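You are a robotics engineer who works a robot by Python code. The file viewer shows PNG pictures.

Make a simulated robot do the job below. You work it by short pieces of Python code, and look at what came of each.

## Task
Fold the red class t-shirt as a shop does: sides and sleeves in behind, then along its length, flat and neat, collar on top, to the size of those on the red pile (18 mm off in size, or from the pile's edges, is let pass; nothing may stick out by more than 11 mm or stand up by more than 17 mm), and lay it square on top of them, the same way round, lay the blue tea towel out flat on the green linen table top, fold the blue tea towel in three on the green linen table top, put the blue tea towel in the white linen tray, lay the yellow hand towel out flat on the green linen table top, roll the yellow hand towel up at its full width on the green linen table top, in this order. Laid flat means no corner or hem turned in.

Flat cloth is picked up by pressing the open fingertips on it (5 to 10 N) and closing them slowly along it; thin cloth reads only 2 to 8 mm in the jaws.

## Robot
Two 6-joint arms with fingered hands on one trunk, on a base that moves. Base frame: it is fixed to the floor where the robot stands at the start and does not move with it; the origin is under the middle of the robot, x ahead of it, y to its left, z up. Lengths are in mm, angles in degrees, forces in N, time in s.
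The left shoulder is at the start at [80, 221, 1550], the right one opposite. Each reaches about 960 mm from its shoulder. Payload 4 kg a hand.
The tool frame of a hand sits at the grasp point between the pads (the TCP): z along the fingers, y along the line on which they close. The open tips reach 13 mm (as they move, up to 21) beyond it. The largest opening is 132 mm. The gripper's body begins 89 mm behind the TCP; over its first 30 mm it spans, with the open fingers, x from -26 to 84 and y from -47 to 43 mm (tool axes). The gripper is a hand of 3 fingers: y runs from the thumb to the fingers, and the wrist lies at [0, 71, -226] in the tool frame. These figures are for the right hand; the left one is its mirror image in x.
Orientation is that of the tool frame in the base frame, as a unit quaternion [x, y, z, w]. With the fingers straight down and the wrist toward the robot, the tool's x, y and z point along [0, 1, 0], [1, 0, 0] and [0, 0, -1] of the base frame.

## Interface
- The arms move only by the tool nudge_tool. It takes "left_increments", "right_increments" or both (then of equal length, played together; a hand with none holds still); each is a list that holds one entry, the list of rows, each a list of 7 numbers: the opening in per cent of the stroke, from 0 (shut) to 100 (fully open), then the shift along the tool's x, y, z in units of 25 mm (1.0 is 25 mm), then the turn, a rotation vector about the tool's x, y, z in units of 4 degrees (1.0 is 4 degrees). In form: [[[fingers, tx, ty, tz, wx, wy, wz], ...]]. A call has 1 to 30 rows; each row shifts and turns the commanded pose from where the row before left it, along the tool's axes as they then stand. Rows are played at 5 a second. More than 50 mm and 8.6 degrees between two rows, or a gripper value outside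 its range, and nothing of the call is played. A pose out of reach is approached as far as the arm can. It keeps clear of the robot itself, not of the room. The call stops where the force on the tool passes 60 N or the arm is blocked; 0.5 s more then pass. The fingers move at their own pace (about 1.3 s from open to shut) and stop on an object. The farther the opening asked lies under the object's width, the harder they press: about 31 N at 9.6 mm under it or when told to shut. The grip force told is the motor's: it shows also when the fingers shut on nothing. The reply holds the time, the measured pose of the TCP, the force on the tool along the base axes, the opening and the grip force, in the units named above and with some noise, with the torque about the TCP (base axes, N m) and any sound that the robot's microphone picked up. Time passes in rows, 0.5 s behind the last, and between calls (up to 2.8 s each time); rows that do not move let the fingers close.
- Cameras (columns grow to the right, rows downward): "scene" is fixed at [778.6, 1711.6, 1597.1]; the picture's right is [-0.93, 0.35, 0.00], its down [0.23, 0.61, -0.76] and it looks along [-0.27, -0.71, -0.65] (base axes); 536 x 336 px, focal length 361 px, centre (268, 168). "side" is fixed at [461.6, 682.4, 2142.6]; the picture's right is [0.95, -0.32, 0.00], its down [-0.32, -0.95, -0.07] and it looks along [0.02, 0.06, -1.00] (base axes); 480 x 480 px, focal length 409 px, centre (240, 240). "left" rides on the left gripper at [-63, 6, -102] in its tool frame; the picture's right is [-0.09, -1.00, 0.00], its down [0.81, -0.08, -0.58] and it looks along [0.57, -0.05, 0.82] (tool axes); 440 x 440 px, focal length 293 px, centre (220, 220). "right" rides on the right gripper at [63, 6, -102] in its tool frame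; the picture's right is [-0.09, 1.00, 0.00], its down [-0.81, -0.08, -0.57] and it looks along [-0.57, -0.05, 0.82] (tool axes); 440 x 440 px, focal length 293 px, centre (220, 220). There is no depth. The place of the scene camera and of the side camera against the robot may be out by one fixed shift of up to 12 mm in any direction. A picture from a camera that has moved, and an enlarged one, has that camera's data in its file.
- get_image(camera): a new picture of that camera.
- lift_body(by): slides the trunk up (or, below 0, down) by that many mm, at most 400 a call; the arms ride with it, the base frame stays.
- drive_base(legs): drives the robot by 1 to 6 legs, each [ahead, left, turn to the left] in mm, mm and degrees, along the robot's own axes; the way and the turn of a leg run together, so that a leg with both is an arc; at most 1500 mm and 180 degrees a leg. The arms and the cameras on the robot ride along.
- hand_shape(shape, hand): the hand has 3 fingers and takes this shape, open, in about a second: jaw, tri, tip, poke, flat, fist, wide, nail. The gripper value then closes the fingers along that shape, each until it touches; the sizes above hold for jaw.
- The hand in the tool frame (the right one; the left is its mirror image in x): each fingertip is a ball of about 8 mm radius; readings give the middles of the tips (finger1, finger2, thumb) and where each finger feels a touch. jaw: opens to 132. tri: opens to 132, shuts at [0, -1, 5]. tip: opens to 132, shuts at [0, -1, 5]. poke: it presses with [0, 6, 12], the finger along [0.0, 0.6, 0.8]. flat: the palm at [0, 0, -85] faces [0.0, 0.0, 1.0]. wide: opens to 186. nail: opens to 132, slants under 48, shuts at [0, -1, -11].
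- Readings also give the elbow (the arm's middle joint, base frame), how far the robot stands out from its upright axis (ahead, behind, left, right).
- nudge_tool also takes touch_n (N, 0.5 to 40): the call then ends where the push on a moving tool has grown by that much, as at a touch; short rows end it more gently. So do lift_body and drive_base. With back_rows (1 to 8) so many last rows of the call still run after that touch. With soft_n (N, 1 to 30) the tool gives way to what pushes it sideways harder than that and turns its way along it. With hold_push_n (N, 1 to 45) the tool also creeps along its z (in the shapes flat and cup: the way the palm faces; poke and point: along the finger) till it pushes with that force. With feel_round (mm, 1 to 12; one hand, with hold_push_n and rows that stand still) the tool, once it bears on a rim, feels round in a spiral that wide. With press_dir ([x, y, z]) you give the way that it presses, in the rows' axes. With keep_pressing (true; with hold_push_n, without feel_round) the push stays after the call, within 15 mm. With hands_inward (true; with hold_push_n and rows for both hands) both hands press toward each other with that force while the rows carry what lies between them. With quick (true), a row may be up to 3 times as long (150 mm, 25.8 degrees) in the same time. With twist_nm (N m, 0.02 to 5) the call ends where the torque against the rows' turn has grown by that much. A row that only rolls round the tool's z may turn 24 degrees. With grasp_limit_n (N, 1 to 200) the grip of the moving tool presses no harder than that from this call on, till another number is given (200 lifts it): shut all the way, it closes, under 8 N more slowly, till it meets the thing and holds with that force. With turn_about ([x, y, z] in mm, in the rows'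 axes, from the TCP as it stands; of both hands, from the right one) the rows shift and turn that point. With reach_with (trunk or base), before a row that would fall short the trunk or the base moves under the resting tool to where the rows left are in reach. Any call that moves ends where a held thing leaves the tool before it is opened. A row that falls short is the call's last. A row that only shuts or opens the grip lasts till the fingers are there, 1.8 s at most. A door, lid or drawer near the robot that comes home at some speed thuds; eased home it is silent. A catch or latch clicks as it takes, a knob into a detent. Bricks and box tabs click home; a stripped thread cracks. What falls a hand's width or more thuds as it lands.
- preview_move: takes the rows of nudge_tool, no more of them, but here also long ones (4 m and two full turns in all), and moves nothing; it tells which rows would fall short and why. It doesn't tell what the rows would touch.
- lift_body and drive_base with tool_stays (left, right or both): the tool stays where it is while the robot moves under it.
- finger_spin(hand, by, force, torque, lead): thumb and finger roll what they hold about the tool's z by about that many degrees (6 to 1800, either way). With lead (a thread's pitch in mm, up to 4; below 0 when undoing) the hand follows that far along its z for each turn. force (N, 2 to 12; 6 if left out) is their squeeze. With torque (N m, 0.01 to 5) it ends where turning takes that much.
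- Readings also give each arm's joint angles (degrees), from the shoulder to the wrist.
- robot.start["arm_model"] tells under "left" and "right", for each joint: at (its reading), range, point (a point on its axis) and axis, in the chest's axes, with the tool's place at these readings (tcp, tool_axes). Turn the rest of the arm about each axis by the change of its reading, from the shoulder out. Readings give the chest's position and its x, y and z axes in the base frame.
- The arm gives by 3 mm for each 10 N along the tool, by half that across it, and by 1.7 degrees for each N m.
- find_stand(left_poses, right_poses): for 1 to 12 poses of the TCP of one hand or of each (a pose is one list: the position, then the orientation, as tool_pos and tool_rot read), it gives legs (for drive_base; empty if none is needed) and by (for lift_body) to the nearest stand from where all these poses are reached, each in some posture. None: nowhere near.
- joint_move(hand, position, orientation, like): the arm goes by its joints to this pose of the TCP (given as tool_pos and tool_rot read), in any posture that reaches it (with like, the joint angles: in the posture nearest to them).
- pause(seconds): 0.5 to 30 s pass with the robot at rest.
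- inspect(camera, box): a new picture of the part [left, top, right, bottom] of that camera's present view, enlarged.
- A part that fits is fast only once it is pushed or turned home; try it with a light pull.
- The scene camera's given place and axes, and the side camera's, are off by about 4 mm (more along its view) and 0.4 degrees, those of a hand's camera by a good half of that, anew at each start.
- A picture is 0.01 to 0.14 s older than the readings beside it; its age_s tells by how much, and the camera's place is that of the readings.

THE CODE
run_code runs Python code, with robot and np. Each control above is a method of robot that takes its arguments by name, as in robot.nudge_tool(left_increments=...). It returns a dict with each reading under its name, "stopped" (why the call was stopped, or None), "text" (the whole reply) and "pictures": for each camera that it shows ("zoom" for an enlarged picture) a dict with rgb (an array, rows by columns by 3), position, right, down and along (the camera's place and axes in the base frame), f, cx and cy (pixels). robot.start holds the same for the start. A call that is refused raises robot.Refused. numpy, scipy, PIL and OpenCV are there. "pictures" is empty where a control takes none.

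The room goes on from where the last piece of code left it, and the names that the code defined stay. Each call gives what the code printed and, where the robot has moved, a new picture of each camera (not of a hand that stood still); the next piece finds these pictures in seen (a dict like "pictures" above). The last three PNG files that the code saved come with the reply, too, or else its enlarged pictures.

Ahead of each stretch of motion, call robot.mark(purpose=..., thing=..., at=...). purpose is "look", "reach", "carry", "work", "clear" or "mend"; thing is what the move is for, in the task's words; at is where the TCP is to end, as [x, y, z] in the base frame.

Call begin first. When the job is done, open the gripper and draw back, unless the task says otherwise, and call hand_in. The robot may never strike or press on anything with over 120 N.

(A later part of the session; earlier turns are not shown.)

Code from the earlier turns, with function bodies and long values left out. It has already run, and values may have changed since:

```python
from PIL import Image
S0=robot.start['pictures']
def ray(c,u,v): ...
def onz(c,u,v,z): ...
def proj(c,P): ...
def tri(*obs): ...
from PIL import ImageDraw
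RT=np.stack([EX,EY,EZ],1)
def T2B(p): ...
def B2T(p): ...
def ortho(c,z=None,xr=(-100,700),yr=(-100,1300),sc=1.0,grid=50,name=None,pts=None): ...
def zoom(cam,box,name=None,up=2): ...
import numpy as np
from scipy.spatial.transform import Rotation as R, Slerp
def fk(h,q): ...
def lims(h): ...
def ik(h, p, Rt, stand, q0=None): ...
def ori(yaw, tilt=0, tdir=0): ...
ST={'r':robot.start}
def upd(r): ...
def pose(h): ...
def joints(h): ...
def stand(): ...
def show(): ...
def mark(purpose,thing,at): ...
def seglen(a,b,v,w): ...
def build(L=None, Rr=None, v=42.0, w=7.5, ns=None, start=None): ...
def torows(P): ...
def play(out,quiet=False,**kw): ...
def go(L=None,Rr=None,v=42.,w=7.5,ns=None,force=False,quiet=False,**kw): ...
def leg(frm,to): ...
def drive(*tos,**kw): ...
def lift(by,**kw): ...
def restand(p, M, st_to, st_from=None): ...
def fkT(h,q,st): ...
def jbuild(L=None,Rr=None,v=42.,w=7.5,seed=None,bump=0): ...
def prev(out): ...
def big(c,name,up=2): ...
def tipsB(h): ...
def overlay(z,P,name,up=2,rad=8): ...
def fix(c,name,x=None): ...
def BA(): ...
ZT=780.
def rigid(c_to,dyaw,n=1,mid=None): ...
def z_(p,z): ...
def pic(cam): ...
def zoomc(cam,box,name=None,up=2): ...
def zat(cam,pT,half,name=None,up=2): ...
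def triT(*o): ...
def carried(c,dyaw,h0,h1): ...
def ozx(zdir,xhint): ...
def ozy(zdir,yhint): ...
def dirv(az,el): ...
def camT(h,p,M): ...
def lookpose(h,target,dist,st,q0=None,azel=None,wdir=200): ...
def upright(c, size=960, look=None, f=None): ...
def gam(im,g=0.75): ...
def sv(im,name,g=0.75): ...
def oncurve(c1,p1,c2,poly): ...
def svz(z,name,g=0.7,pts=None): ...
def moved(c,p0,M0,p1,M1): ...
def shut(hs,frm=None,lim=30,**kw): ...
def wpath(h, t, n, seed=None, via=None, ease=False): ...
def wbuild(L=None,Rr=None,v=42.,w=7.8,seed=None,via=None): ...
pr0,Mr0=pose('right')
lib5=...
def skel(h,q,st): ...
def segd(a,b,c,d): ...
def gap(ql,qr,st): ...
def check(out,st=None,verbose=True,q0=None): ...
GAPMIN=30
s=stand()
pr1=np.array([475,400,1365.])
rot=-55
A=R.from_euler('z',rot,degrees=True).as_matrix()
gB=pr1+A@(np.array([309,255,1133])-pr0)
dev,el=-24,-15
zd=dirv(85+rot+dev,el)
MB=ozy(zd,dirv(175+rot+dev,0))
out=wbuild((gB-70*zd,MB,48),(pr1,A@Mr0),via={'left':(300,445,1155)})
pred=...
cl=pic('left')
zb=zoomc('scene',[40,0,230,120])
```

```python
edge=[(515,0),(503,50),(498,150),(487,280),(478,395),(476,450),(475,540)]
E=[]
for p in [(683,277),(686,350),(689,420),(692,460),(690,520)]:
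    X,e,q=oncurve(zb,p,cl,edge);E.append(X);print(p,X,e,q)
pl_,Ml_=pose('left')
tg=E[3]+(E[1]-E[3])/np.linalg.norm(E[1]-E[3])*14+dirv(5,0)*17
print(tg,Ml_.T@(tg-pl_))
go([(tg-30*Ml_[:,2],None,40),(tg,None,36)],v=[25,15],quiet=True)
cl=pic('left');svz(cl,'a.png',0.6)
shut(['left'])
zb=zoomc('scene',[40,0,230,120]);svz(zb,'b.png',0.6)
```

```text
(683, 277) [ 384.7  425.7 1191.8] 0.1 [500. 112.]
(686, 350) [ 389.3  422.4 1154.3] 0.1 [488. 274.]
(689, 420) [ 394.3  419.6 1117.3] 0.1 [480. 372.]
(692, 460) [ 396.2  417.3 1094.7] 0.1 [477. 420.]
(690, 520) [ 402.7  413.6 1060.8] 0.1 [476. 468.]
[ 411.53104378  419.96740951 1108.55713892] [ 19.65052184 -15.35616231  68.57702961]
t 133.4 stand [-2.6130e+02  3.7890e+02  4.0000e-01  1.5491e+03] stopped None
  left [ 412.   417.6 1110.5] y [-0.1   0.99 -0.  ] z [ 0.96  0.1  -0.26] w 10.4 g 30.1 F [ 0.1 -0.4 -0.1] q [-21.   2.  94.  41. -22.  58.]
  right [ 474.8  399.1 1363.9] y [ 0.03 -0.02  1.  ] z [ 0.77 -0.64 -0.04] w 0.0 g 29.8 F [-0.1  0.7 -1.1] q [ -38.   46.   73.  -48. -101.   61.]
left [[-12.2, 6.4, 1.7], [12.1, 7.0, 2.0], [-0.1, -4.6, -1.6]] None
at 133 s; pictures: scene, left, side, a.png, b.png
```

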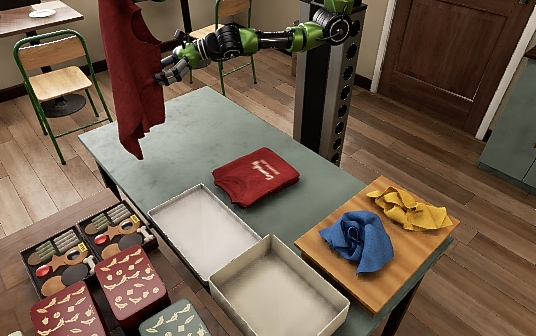

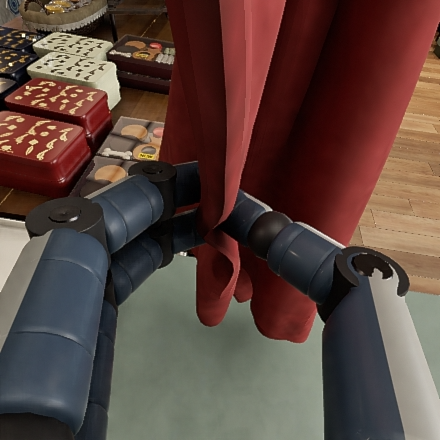

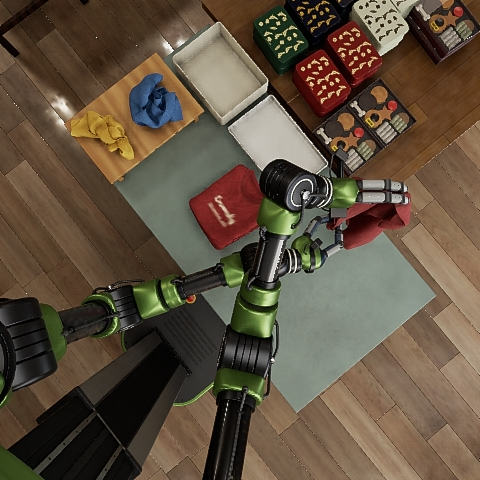

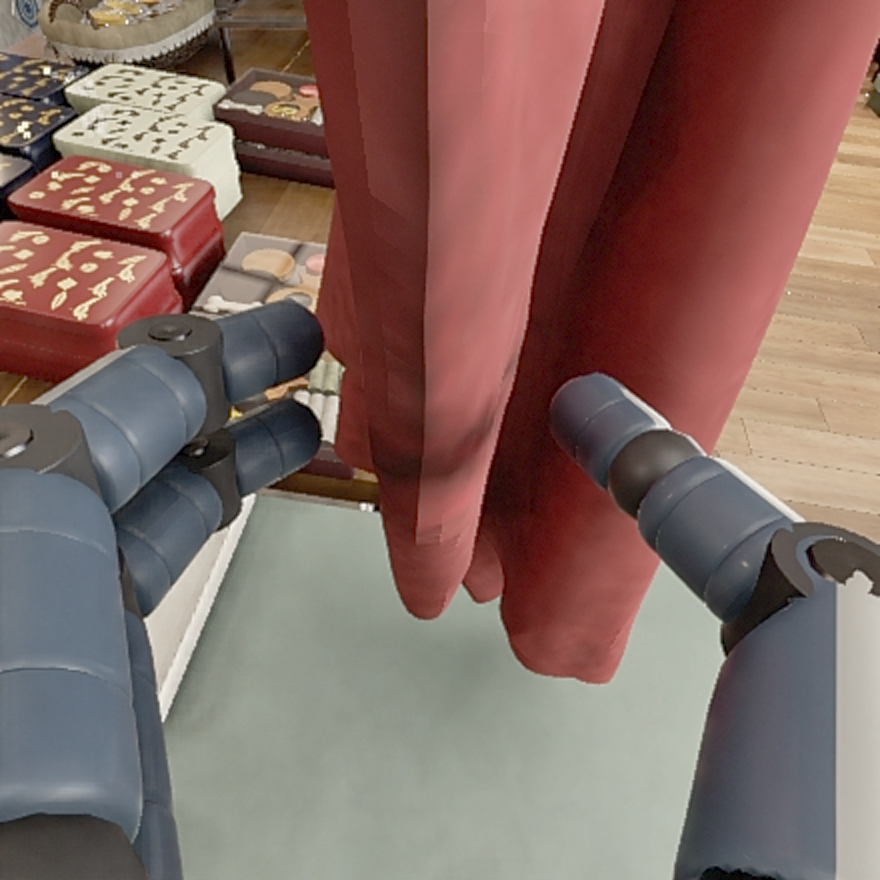

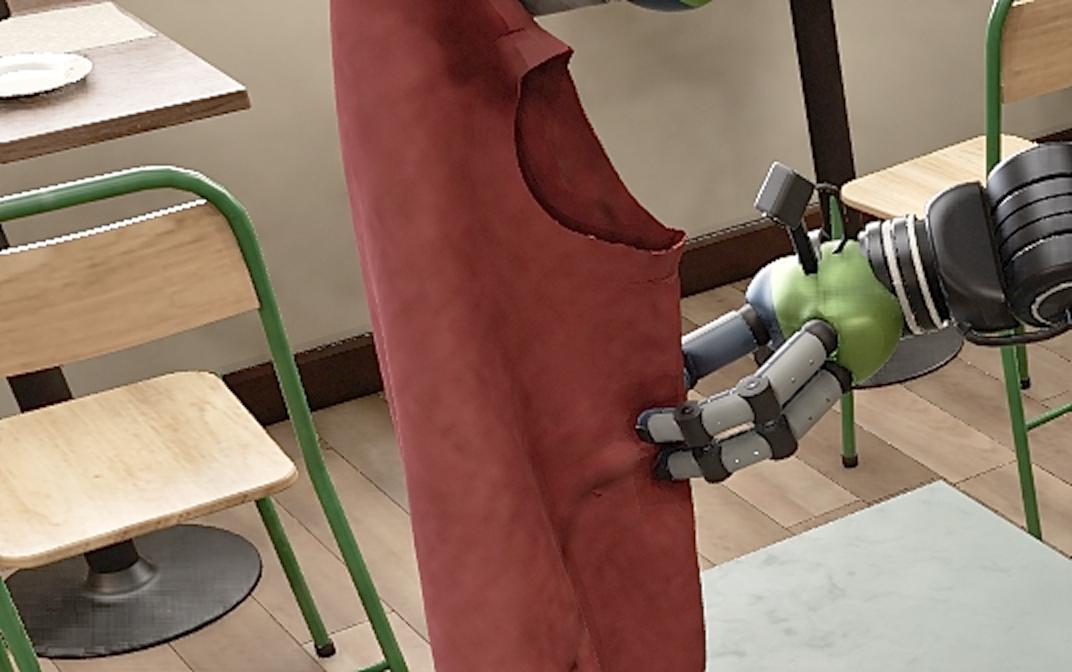

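```python
mark('work','red class t-shirt, spread by the shoulders',(370,380,1280))
out=wbuild(((370,380+131,1285),ori(8,75,8)),((370,380-131,1285),ori(-8,75,-8)),seed={'left':[0,10,120,0,-90,0],'right':[0,10,120,0,-90,0]},w=6,v=25)
print([round(np.linalg.norm(a_[0]-b_[0])) for a_,b_ in zip(out['left'],out['right'])])
if check(out): play(out)
```

```text
[262, 249, 236, 225, 216, 207, 201, 196, 193, 192, 193, 196, 201, 207, 216, 226, 237, 249, 262]
left rows 18 err (0, 0) margin (11, 18, [-18.0, 11.0, 126.0, -15.0, -104.0, 18.0]) jump 5 qend [ -18.   11.  126.  -15. -104.   18.]
right rows 18 err (0, 0) margin (11, 18, [-19.0, 11.0, 126.0, -16.0, -104.0, 19.0]) jump 5 qend [ -19.   11.  126.  -16. -104.   19.]
gap (25, 4, 2, 10)
at 133 s; pictures: none, as the robot has not moved
```

```python
out=wbuild(((370,380+131,1285),ori(8,75,8)),((370,380-131,1285),ori(-8,75,-8)),seed={'left':[0,10,120,0,-90,0],'right':[0,10,120,0,-90,0]},w=6,v=25,via={'left':(392,500,1165)})
print([round(np.linalg.norm(a_[0]-b_[0])) for a_,b_ in zip(out['left'],out['right'])])
if check(out): play(out)
```

```text
[262, 256, 252, 248, 245, 243, 241, 240, 239, 239, 240, 241, 242, 244, 246, 249, 253, 257, 262]
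left rows 18 err (0, 0) margin (11, 18, [-18.0, 11.0, 126.0, -15.0, -104.0, 18.0]) jump 5 qend [ -18.   11.  126.  -15. -104.   18.]
right rows 18 err (0, 0) margin (11, 18, [-19.0, 11.0, 126.0, -16.0, -104.0, 19.0]) jump 5 qend [ -19.   11.  126.  -16. -104.   19.]
gap (47, 4, 4, 16)
t 141.1 stand [-2.6130e+02  3.7890e+02  4.0000e-01  1.5487e+03] stopped None
  left [ 368.9  509.8 1282.5] y [0.26 0.03 0.97] z [ 0.96  0.13 -0.26] w 8.2 g 30.0 F [-0.3 -0.3 -0.8] q [ -19.   11.  126.  -16. -104.   19.]
  right [ 370.3  248.5 1285.7] y [ 0.25 -0.04  0.97] z [ 0.96 -0.14 -0.25] w 0.0 g 30.3 F [ 0.3  0.2 -0.5] q [ -18.   11.  126.  -15. -104.   18.]
at 141 s; pictures: scene, right, left, side
```

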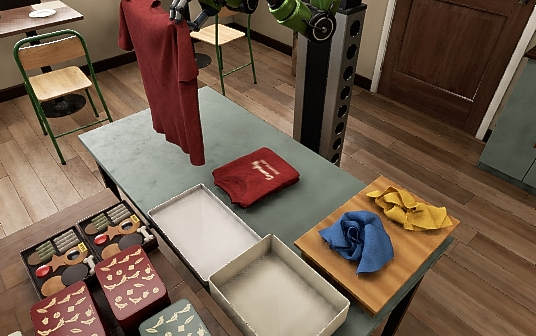

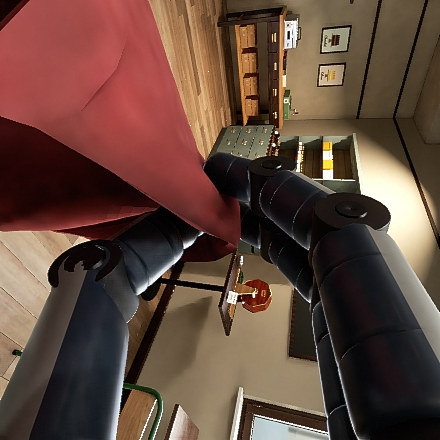

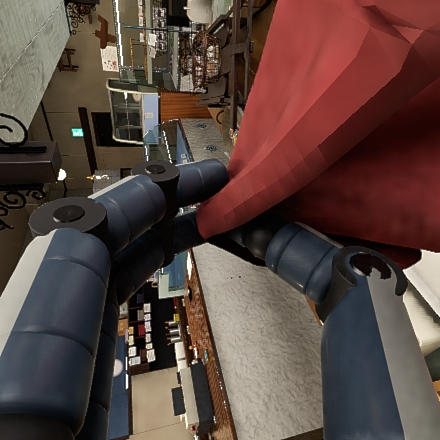

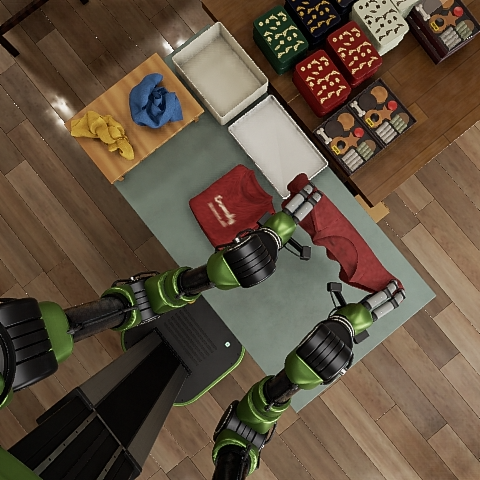

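```python
zb=zoomc('scene',[20,0,300,175]);svz(zb,'b.png',0.6)
za=zoomc('side',[270,160,420,310]);svz(za,'a.png',0.7)
```

```text
at 145 s; pictures: b.png, a.png
```

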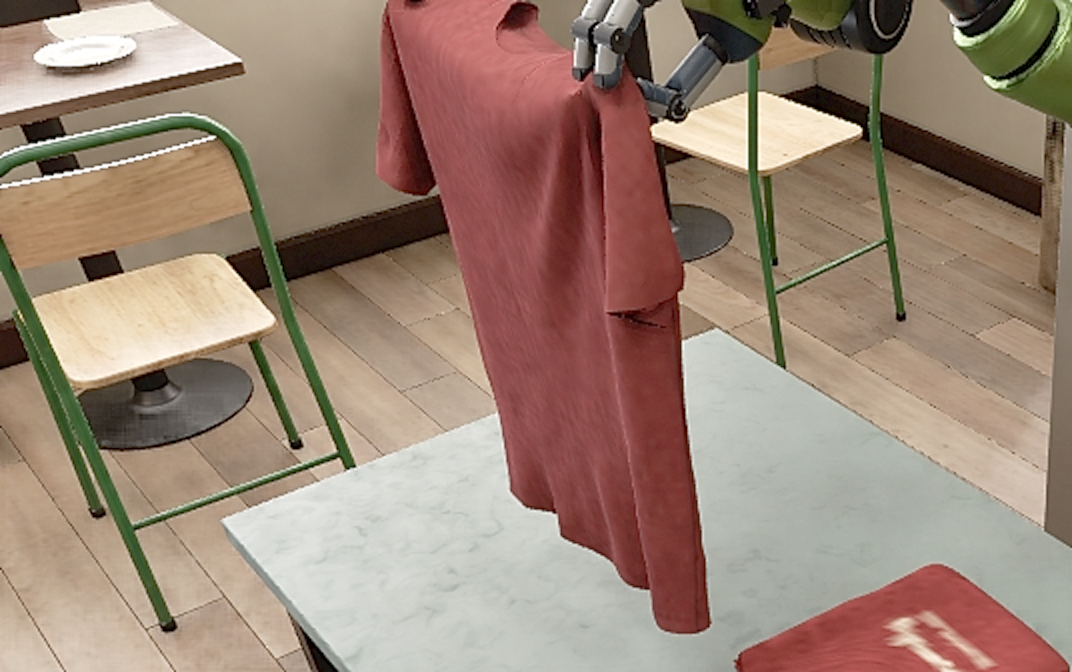

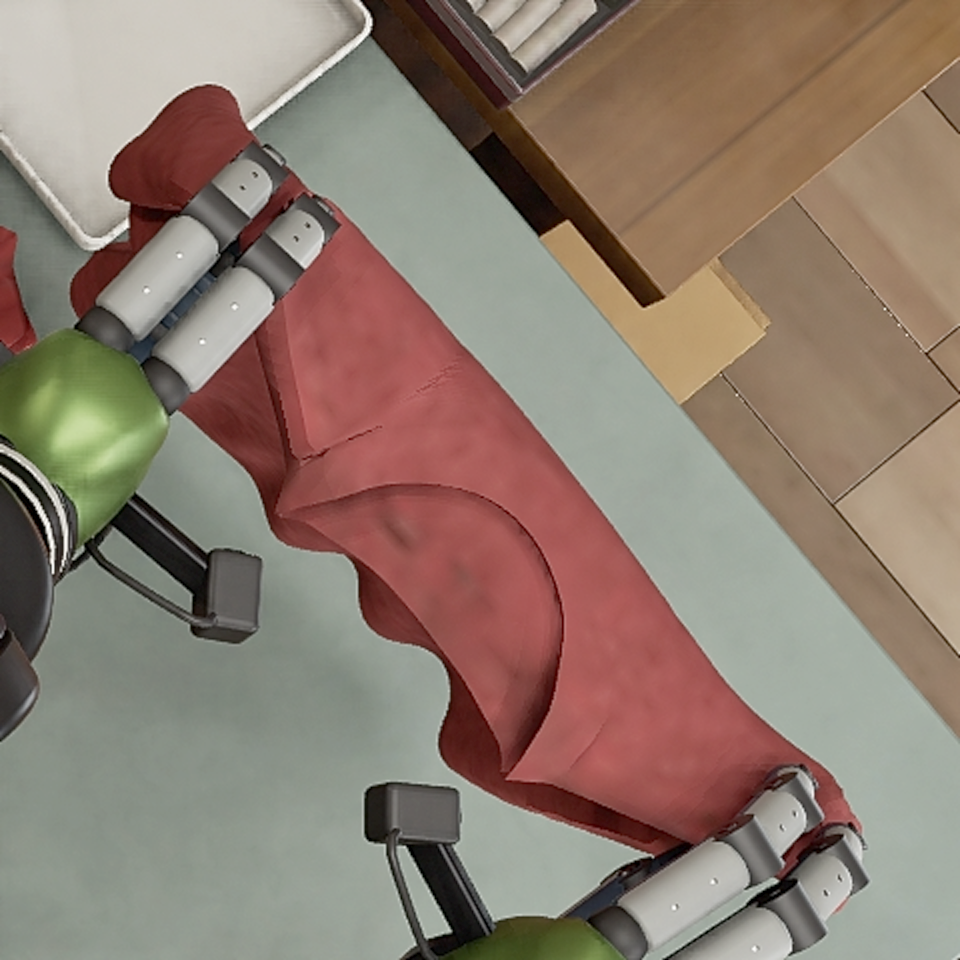

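```python
for cz in (1300,1350,1400):
    for tl in (5,15,25):
        o=[]
        for by,ty,tz in ((-560,-45,850),(-290,225,840),(-290,425,802)):
            q,e,m=ik('right',(260+135,ty,tz),ori(90-12,tl,90),(260,by,90,cz),[0,30,70,0,-100,10]);o.append((float(e),round(m),q[[1,2,4]].round().tolist()))
        print(cz,tl,o)
```

```text
1300 5 [(112.9, 0, [2.0, 111.0, -115.0]), (108.5, 0, [2.0, 109.0, -115.0]), (10.5, 9, [63.0, 12.0, -106.0])]
1300 15 [(83.6, 0, [0.0, 115.0, -115.0]), (79.2, 0, [1.0, 113.0, -115.0]), (0.0, 2, [48.0, 41.0, -113.0])]
1300 25 [(53.7, 0, [-1.0, 118.0, -115.0]), (49.3, 0, [-1.0, 116.0, -115.0]), (0.0, 4, [38.0, 59.0, -111.0])]
1350 5 [(90.1, 0, [4.0, 102.0, -115.0]), (85.4, 0, [5.0, 100.0, -115.0]), (23.6, 10, [59.0, 12.0, -99.0])]
1350 15 [(61.1, 0, [2.0, 106.0, -115.0]), (56.5, 0, [3.0, 104.0, -115.0]), (0.0, 16, [53.0, 23.0, -99.0])]
1350 25 [(31.4, 0, [1.0, 110.0, -115.0]), (26.9, 0, [1.0, 108.0, -115.0]), (0.0, 13, [39.0, 50.0, -102.0])]
1400 5 [(65.5, 0, [8.0, 91.0, -115.0]), (60.2, 0, [9.0, 89.0, -115.0]), (38.9, 10, [55.0, 12.0, -92.0])]
1400 15 [(37.2, 0, [5.0, 97.0, -115.0]), (32.2, 0, [6.0, 95.0, -115.0]), (13.9, 10, [54.0, 12.0, -87.0])]
1400 25 [(8.1, 0, [3.0, 101.0, -115.0]), (3.3, 0, [4.0, 100.0, -115.0]), (0.0, 24, [42.0, 35.0, -91.0])]
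at 145 s; pictures: none, as the robot has not moved
```

```python
zb=zoomc('scene',[0,25,220,175]);svz(zb,'a.png',0.7)
for n,uv in dict(leg1=(168,628),leg2=(350,466)).items(): print(n)
s=stand()
out=build([((s[0]+525,380+134,1290),ori(8,85,8))],[((s[0]+525,380-134,1290),ori(-8,85,-8))],v=25);check(out);ok=prev(out)
```

```text
leg1
leg2
left rows 5 err (0, 0) margin (5, 5, [-27.0, -9.0, 142.0, -24.0, -94.0, 24.0]) jump 4 qend [-27.  -9. 142. -24. -94.  24.]
right rows 5 err (0, 0) margin (5, 5, [-28.0, -9.0, 142.0, -25.0, -94.0, 26.0]) jump 4 qend [-28.  -9. 142. -25. -94.  26.]
gap (54, 4, 4, 1)
every row is in reach
at 149 s; pictures: scene, side, a.png
```

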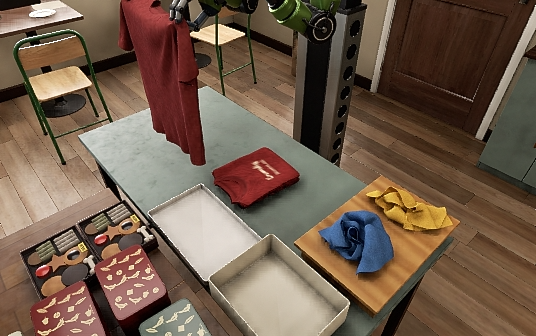

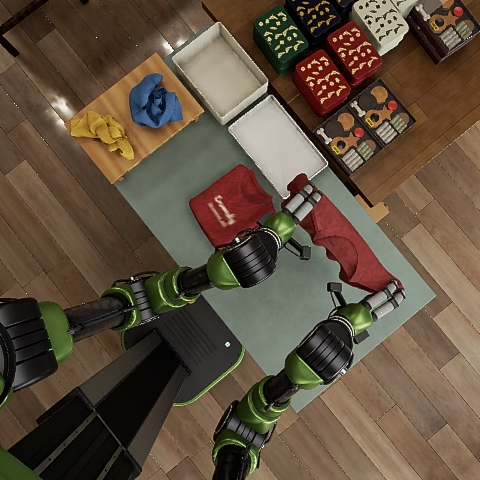

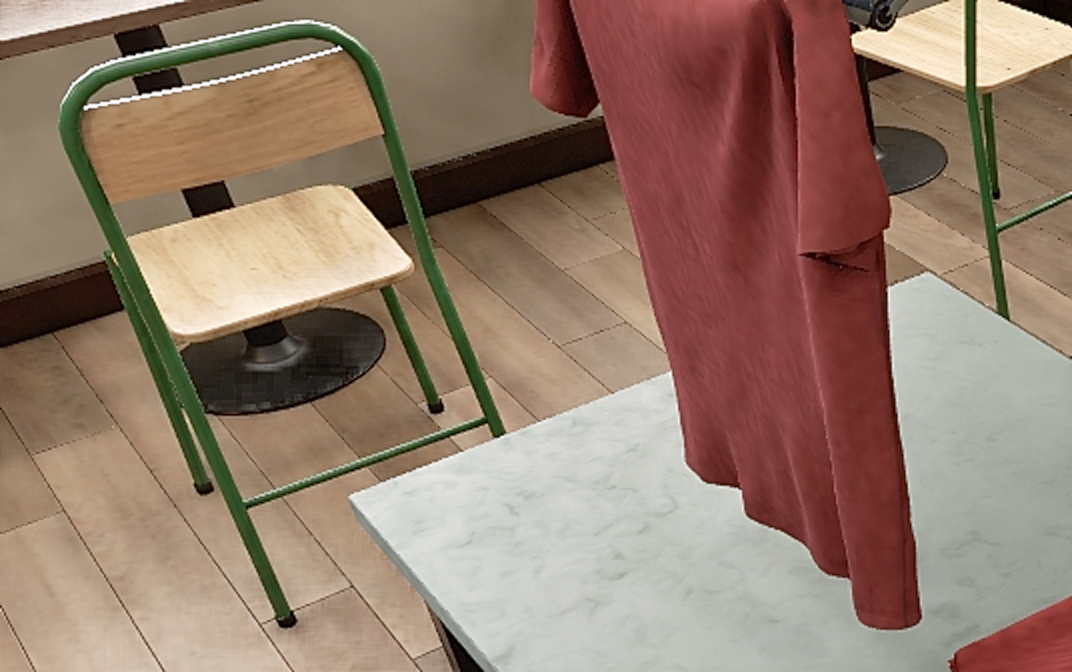

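```python
for uv in [(287,624),(204,490),(436,410),(535,535)]: print(B2T(onz(zb,uv[0]/2,uv[1]/2,0)).round())
for z in (750,820):
  for uv in [(85,85),(325,25)]: print(z,B2T(onz(zb,uv[0]/2,uv[1]/2,z)).round())
```

```text
[ 598. -999.    0.]
[  582. -1454.     0.]
[  192. -1435.     0.]
[ 219. -960.    0.]
750 [  513. -1216.   750.]
750 [  199. -1223.   750.]
820 [  537. -1004.   820.]
820 [  249. -1011.   820.]
at 149 s; pictures: none, as the robot has not moved
```

```python
mark('carry','red class t-shirt',(260,-55,1290))
play(out,quiet=True)
drive((-520,80,20),(-440,-370,60),(-60,-500,90),(260,-575,90))
```

```text
t 161.5 stand [ 254.6 -589.8   88.8 1549.2] stopped None
  left [ 134.1  -61.1 1290.8] y [-0.01  0.08  1.  ] z [-0.11  0.99 -0.08] w 7.4 g 29.8 F [ 0.9  1.3 -0.9] q [-28.  -8. 142. -24. -94.  25.]
  right [ 400.5  -68.  1288.9] y [0.01 0.09 1.  ] z [ 0.16  0.98 -0.1 ] w 0.0 g 29.5 F [-0.2  0.6 -1. ] q [-27.  -8. 142. -24. -94.  25.]
at 161 s; pictures: scene, right, left, side
```

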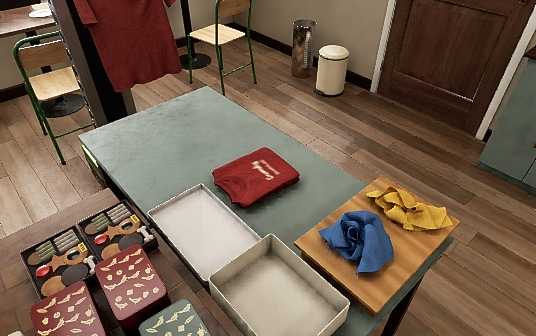

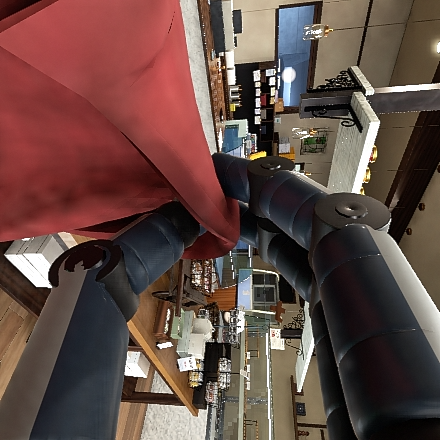

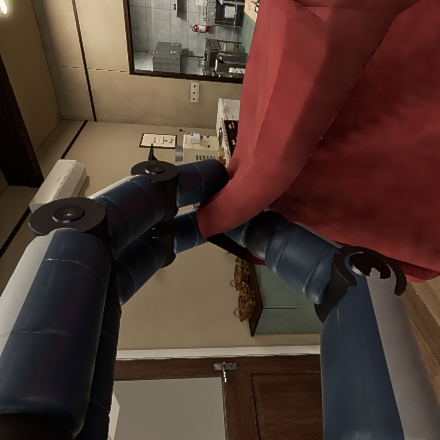

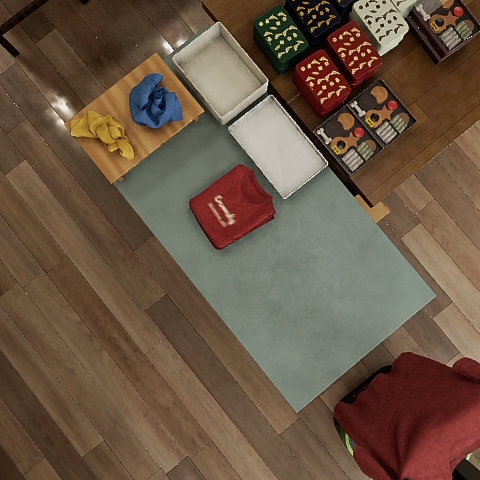

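```python
PILE_TOP=zat('side',(262,655,815),150);PILE_SC=zat('scene',(262,655,815),110)
mark('work','red class t-shirt, lay face down',(262,425,800))
go([((262-135,-60,1055),ori(90+10,48,90+10))],[((262+135,-60,1055),ori(90-10,48,90-10))],v=35)
lift(-200)
```

```text
t 165.7 stand [ 254.6 -589.8   88.8 1548.3] stopped None
  left [ 124.9  -57.2 1057.3] y [-0.12  0.66  0.74] z [-0.13  0.73 -0.67] w 7.1 g 29.6 F [ 0.6 -0.6 -0.6] q [ -18.   -4.  115.   -4. -104.   28.]
  right [ 398.3  -60.4 1055.2] y [0.11 0.66 0.74] z [ 0.13  0.73 -0.67] w 0.0 g 29.9 F [-1.  -0.2 -1.3] q [ -18.   -3.  114.   -4. -104.   25.]
t 168.6 stand [ 254.6 -589.8   88.8 1350.2] stopped None
  left [124.5 -56.8 858.2] y [-0.12  0.66  0.74] z [-0.13  0.73 -0.67] w 7.1 g 30.2 F [1.1 0.2 0.2] q [ -18.   -3.  115.   -4. -104.   28.]
  right [398.7 -59.4 856.1] y [0.11 0.66 0.74] z [ 0.13  0.73 -0.67] w 0.0 g 29.9 F [-0.9 -1.  -0.5] q [ -18.   -3.  114.   -4. -103.   25.]
at 169 s; pictures: scene, right, left, side, 134_zoom.png, 135_zoom.png
```

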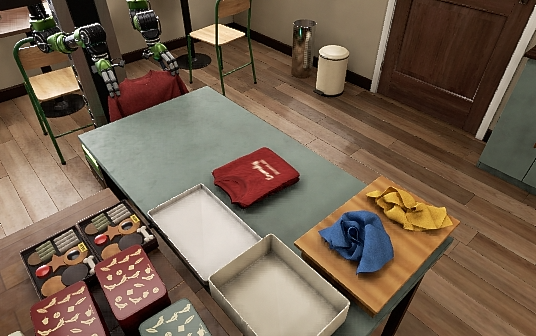

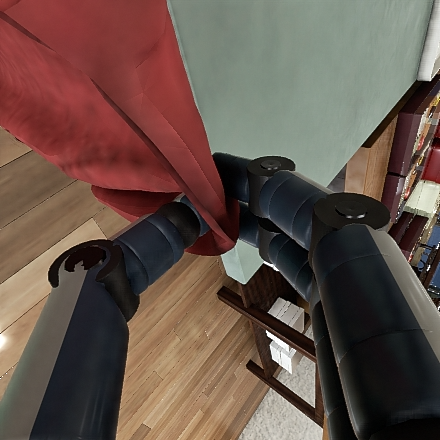

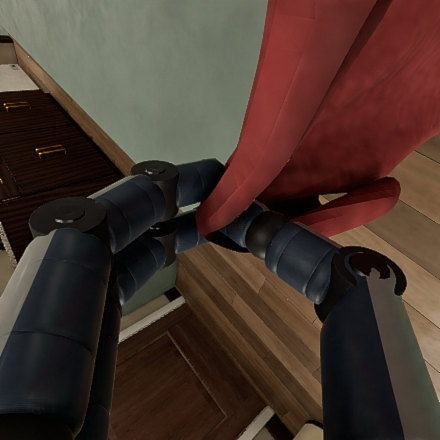

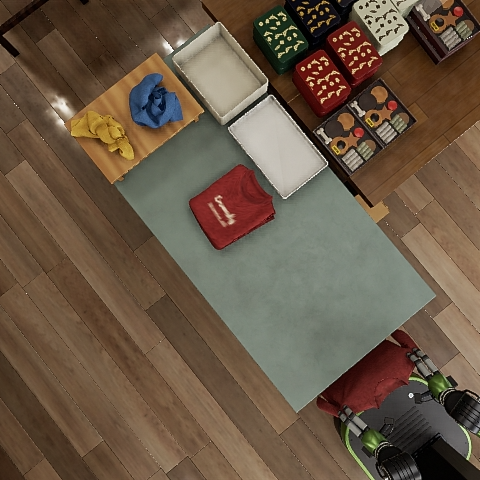

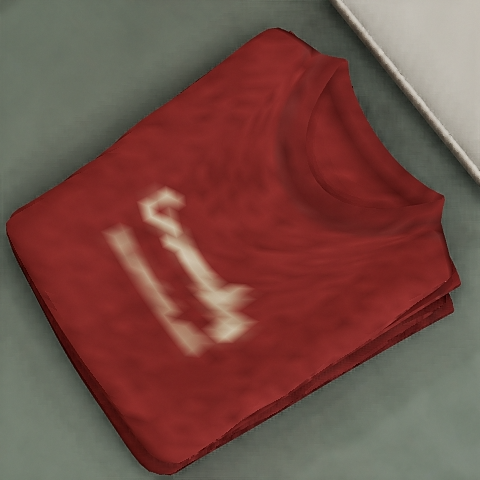

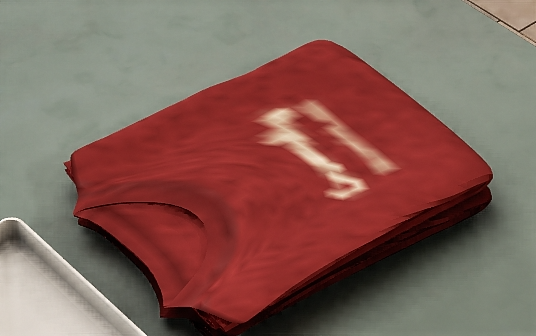

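```python
drive((264,-300,90))
za=zat('side',(262,130,800),330,None);svz(za,'a.png',0.7)
zb=zat('scene',(262,130,800),200,None);svz(zb,'b.png',0.7)
```

```text
t 171.9 stand [ 265.4 -298.7   90.  1350.6] stopped None
  left [122.  228.4 856.8] y [-0.13  0.66  0.74] z [-0.15  0.73 -0.67] w 7.1 g 30.1 F [ 0.9 -0.7  0.2] q [ -18.   -4.  115.   -4. -104.   28.]
  right [395.6 231.  854.9] y [0.1  0.66 0.75] z [ 0.11  0.74 -0.67] w 0.0 g 29.6 F [-1.3 -0.3 -0.5] q [ -18.   -3.  114.   -4. -103.   25.]
at 173 s; pictures: scene, right, left, side, a.png, b.png
```

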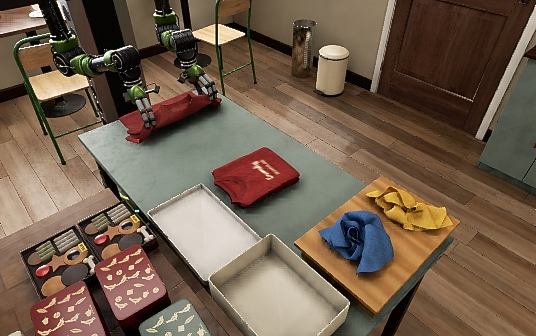

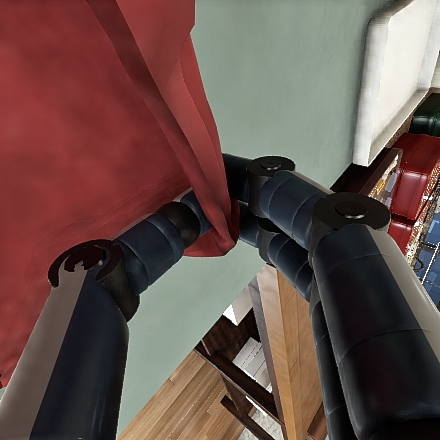

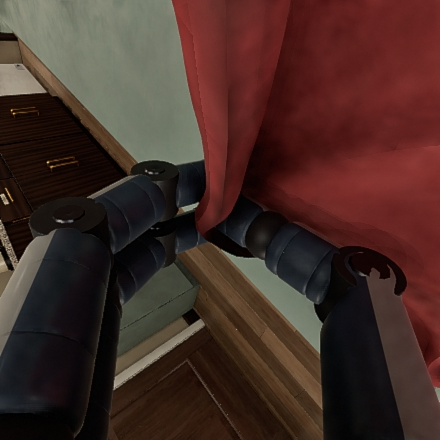

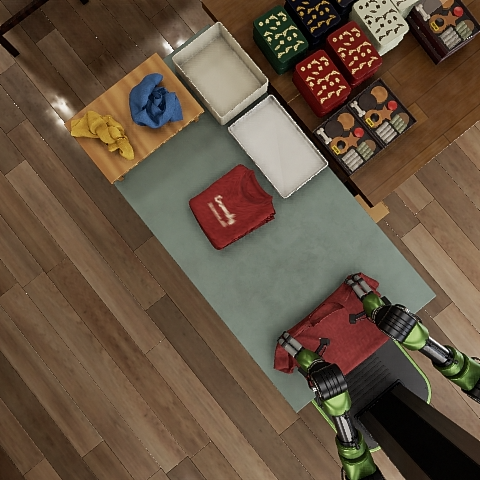

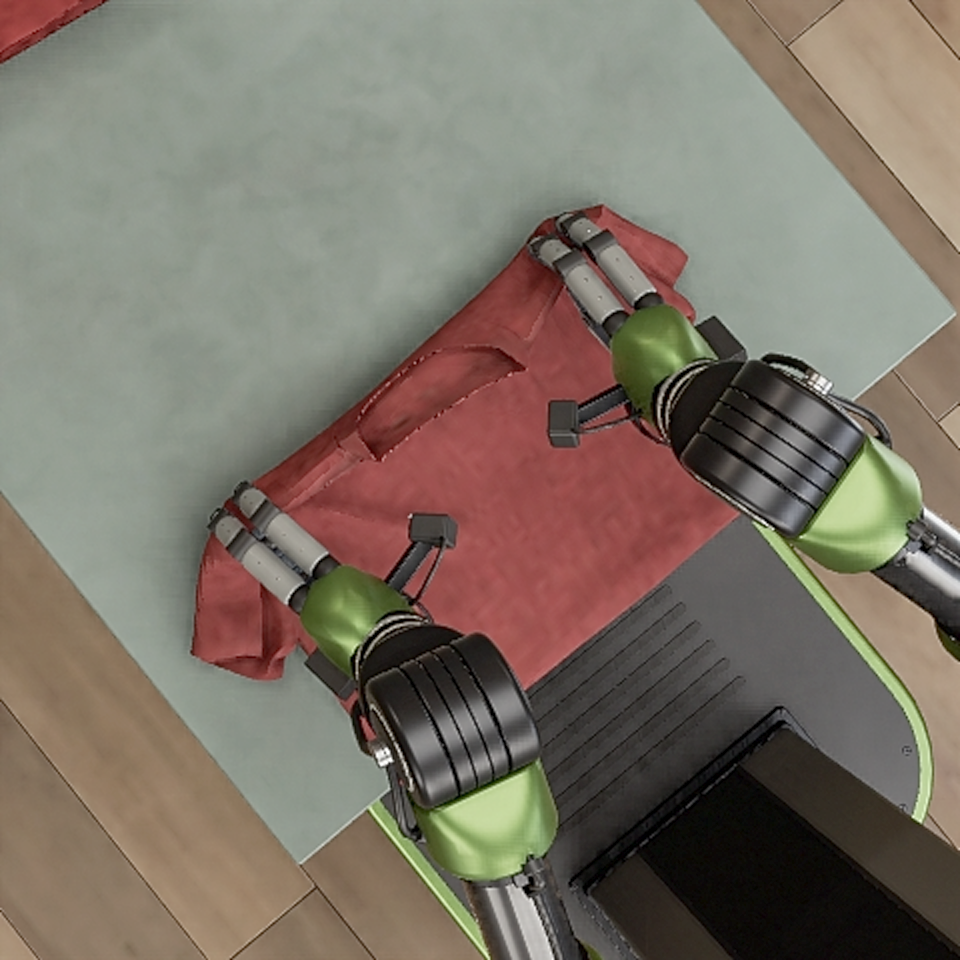

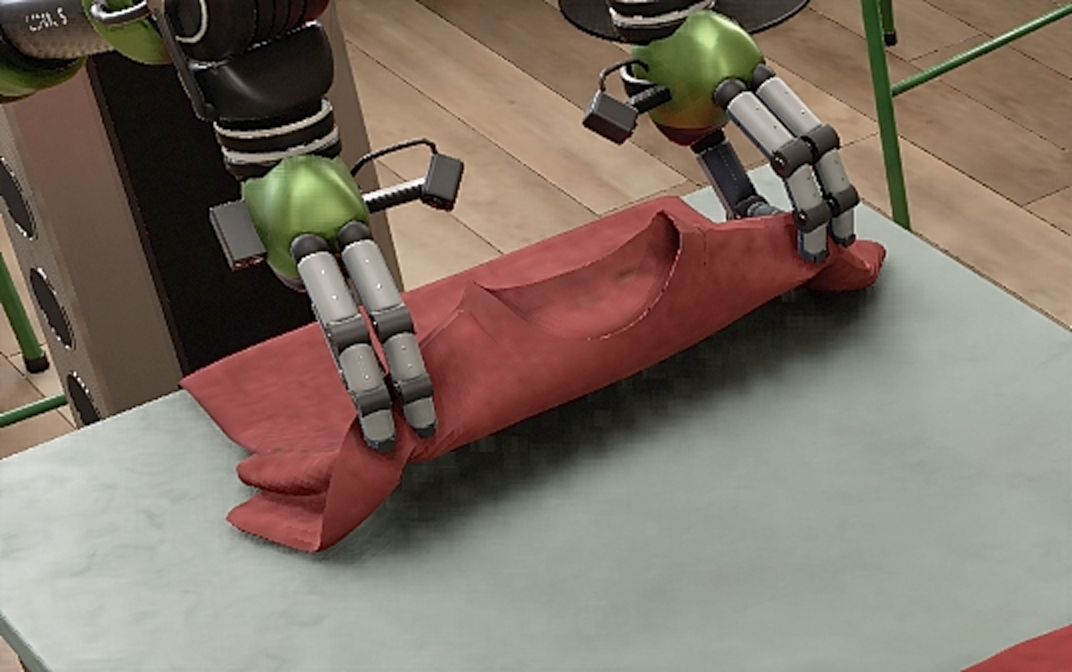

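```python
go([((127,310,840),ori(100,36,100)),((127,395,815),ori(100,22,100))],[((397,310,840),ori(80,36,80)),((397,395,815),ori(80,22,80))],v=24)
def top(xr=(-30,610),yr=(-90,560),z=None,name='a.png',sc=1.5,pts=None,g=0.75,grid=50):
    z=ZT+4 if z is None else z
    c0=fix(S0['side'],'side');uv=proj(c0,np.array([T2B((x,y,z)) for x in xr for y in yr]));lo=uv.min(0);hi=uv.max(0);m=(lo+hi)/2;h=min(240,(hi-lo).max()/2)
    # tiles for sharpness
    k=1 if h<70 else 2
    W=int((yr[1]-yr[0])*sc);H=int((xr[1]-xr[0])*sc);img=np.zeros((H,W,3),np.uint8)
    for i in range(k):
        for j in range(k):
            xs=(xr[1]-(i+1)*(xr[1]-xr[0])/k,xr[1]-i*(xr[1]-xr[0])/k);ys=(yr[1]-(j+1)*(yr[1]-yr[0])/k,yr[1]-j*(yr[1]-yr[0])/k)
            uv=proj(c0,np.array([T2B((x,y,z)) for x in xs for y in ys]));lo=uv.min(0);hi=uv.max(0);m=(lo+hi)/2;h=min(240,(hi-lo).max()/2+2);m=np.clip(m,h,480-h)
            zz=zoomc('side',[m[0]-h,m[1]-h,m[0]+h,m[1]+h]);full=ortho(zz,z,xr,yr,sc,grid=0)
            a0,a1,b0,b1=i*H//k,(i+1)*H//k,j*W//k,(j+1)*W//k;img[a0:a1,b0:b1]=full[a0:a1,b0:b1]
    I=Image.fromarray(gam(img,g));d=ImageDraw.Draw(I,'RGBA')
    if grid:
        for x in range(int(np.ceil(xr[0]/grid))*grid,int(xr[1])+1,grid):
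            i=(xr[1]-x)*sc;d.line([(0,i),(W,i)],fill=(255,255,255,70 if x%100==0 else 30));d.text((2,i-11),str(x),fill=(0,0,160,255))
        for y in range(int(np.ceil(yr[0]/grid))*grid,int(yr[1])+1,grid):
            j=(yr[1]-y)*sc;d.line([(j,0),(j,H)],fill=(255,255,255,70 if y%100==0 else 30));d.text((j+2,2),str(y),fill=(0,0,160,255))
    for p in (pts or []):
        j=(yr[1]-p[1])*sc;i=(xr[1]-p[0])*sc;d.ellipse([j-3,i-3,j+3,i+3],outline=(0,255,0,255))
    I.save(name);ST['top']=(img,xr,yr,sc);return img
def px2T(u,v): _,xr,yr,sc=ST['top'];return np.array([xr[1]-v/sc,yr[1]-u/sc])
top()
zb=zat('scene',(262,220,800),230,None);svz(zb,'b.png',0.7)
```

```text
t 175.4 stand [ 265.4 -298.7   90.  1350.9] stopped None
  left [127.6 394.2 815.9] y [-0.16  0.91  0.38] z [-0.07  0.37 -0.93] w 7.0 g 30.3 F [ 0.3  0.4 -0.2] q [  -8.   38.   55.    6. -109.   20.]
  right [398.6 394.6 813.1] y [0.17 0.91 0.37] z [ 0.06  0.37 -0.93] w 0.0 g 30.3 F [-0.4  0.   0.6] q [  -8.   38.   54.    6. -109.   20.]
at 178 s; pictures: scene, right, left, side, a.png, b.png
```

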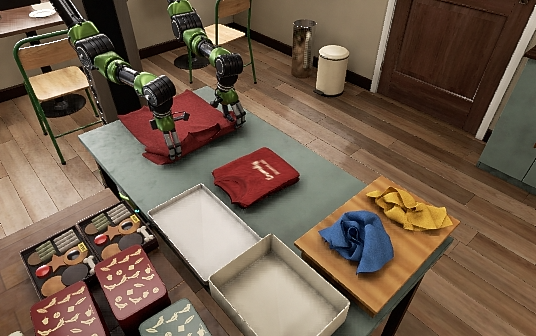

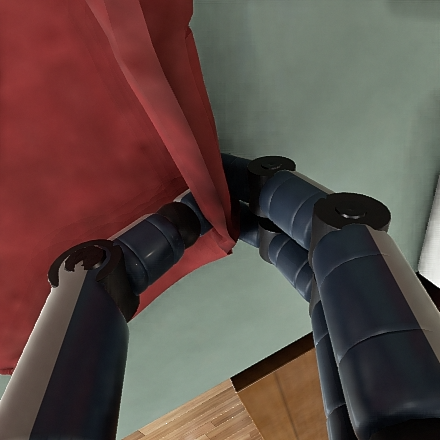

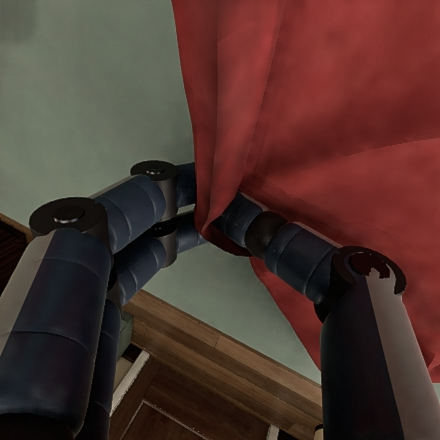

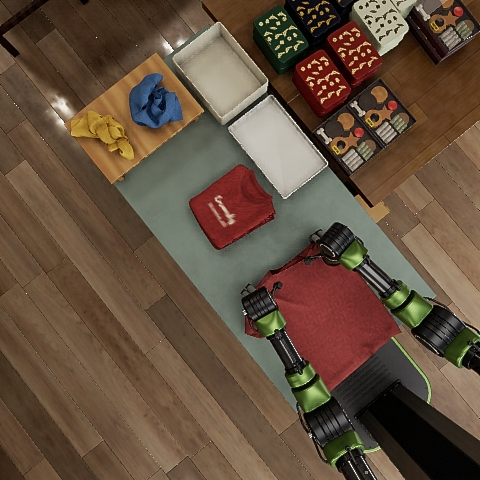

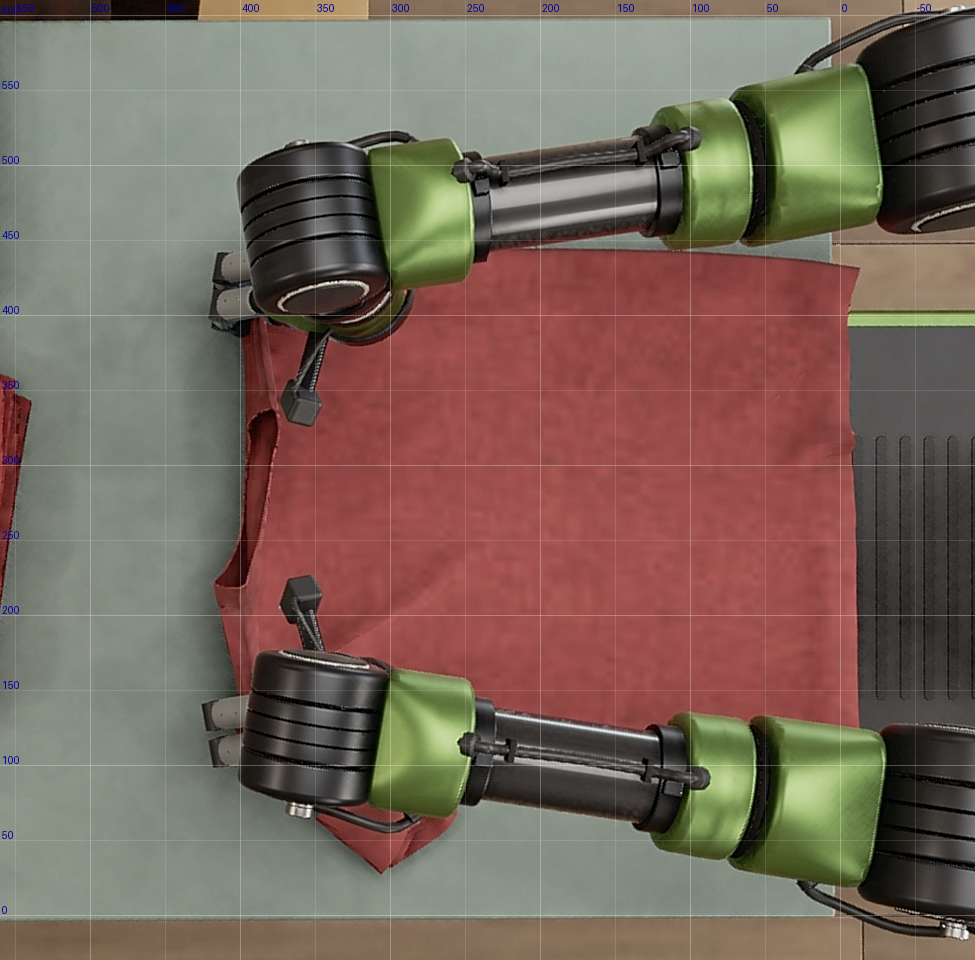

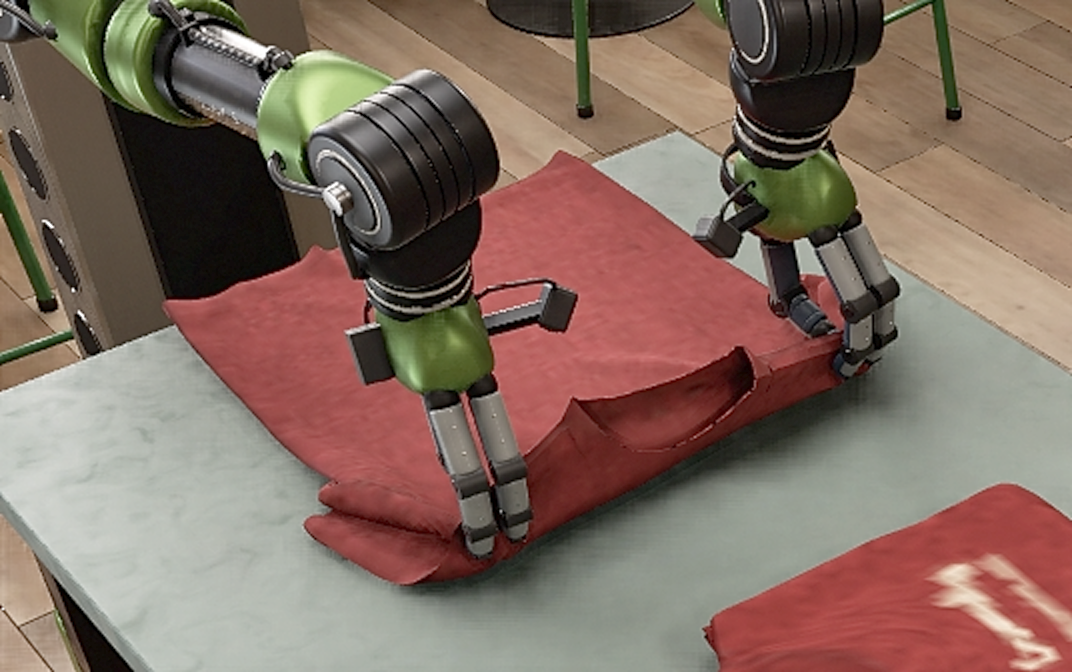

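```python
sc=fix(S0['scene'],'scene')
def ony(c,u,v,y):
    p,d=ray(c,u,v);p=B2T(p);d=RT.T@d;return p+d*(y-p[1])/d[1]
def onx(c,u,v,x):
    p,d=ray(c,u,v);p=B2T(p);d=RT.T@d;return p+d*(x-p[0])/d[0]
print('hem while hanging',[onx(sc,u,v,378).round() for u,v in [(197,165),(183,151),(167,141),(155,130)]])
print('hem, at the right end',[ony(sc,u,v,-55).round() for u,v in [(118,92),(150,82),(181,72)]])
```

```text
hem while hanging [array([378., 504., 824.]), array([378., 420., 833.]), array([378., 305., 811.]), array([378., 216., 813.])]
hem, at the right end [array([387., -55., 864.]), array([245., -55., 859.]), array([ 93., -55., 856.])]
at 178 s; pictures: none, as the robot has not moved
```

```python
def bythumb(pt,M,g): return (np.array(pt,float)-M@np.array([0,-g*1.32/2-8,4]),M,g)
def byfing(pt,M,g): return (np.array(pt,float)-M@np.array([0,g*1.32/2+8,5]),M,g)
WL=[bythumb((128,394,799),ori(100,20,100),0),bythumb((128,394,799),ori(100,20,100),12),bythumb((128,396,799),ori(100,22,100),26),bythumb((126,452,798),ori(100,36,100),26),bythumb((120,460,850),ori(100,40,100),26)]
WR=[bythumb((398,394,799),ori(80,20,80),0),bythumb((398,394,799),ori(80,20,80),12),bythumb((398,396,799),ori(80,22,80),26),bythumb((400,452,798),ori(80,36,80),26),bythumb((406,460,850),ori(80,40,80),26)]
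out=build(WL,WR,v=[10,10,10,12,25],ns=[1,2,3,0,0]);check(out)
mark('clear','red class t-shirt',(262,480,860))
play(out)
zb=zat('scene',(262,260,800),230,None);svz(zb,'b.png',0.7)
```

```text
left rows 15 err (0, 0) margin (5, 0, [-8.0, 37.0, 56.0, 6.0, -110.0, 19.0]) jump 5 qend [ -8.  39.  58.   0. -97.  18.]
right rows 15 err (0, 0) margin (6, 0, [-9.0, 37.0, 54.0, 6.0, -109.0, 20.0]) jump 5 qend [ -9.  39.  57.  -0. -97.  19.]
gap (82, 4, 4, 1)
t 182.1 stand [ 265.4 -298.7   90.  1350.4] stopped None
  left [117.1 477.1 869.4] y [-0.13  0.76  0.64] z [-0.11  0.63 -0.77] w 32.7 g 0.0 F [-0.6  1.   0.1] q [ -9.  40.  57.   0. -97.  19.]
  right [407.5 477.  870.7] y [0.13 0.76 0.64] z [ 0.11  0.63 -0.77] w 34.8 g 0.1 F [0.5 0.2 0.6] q [ -9.  40.  58.  -0. -97.  19.]
at 182 s; pictures: scene, right, left, side, b.png
```

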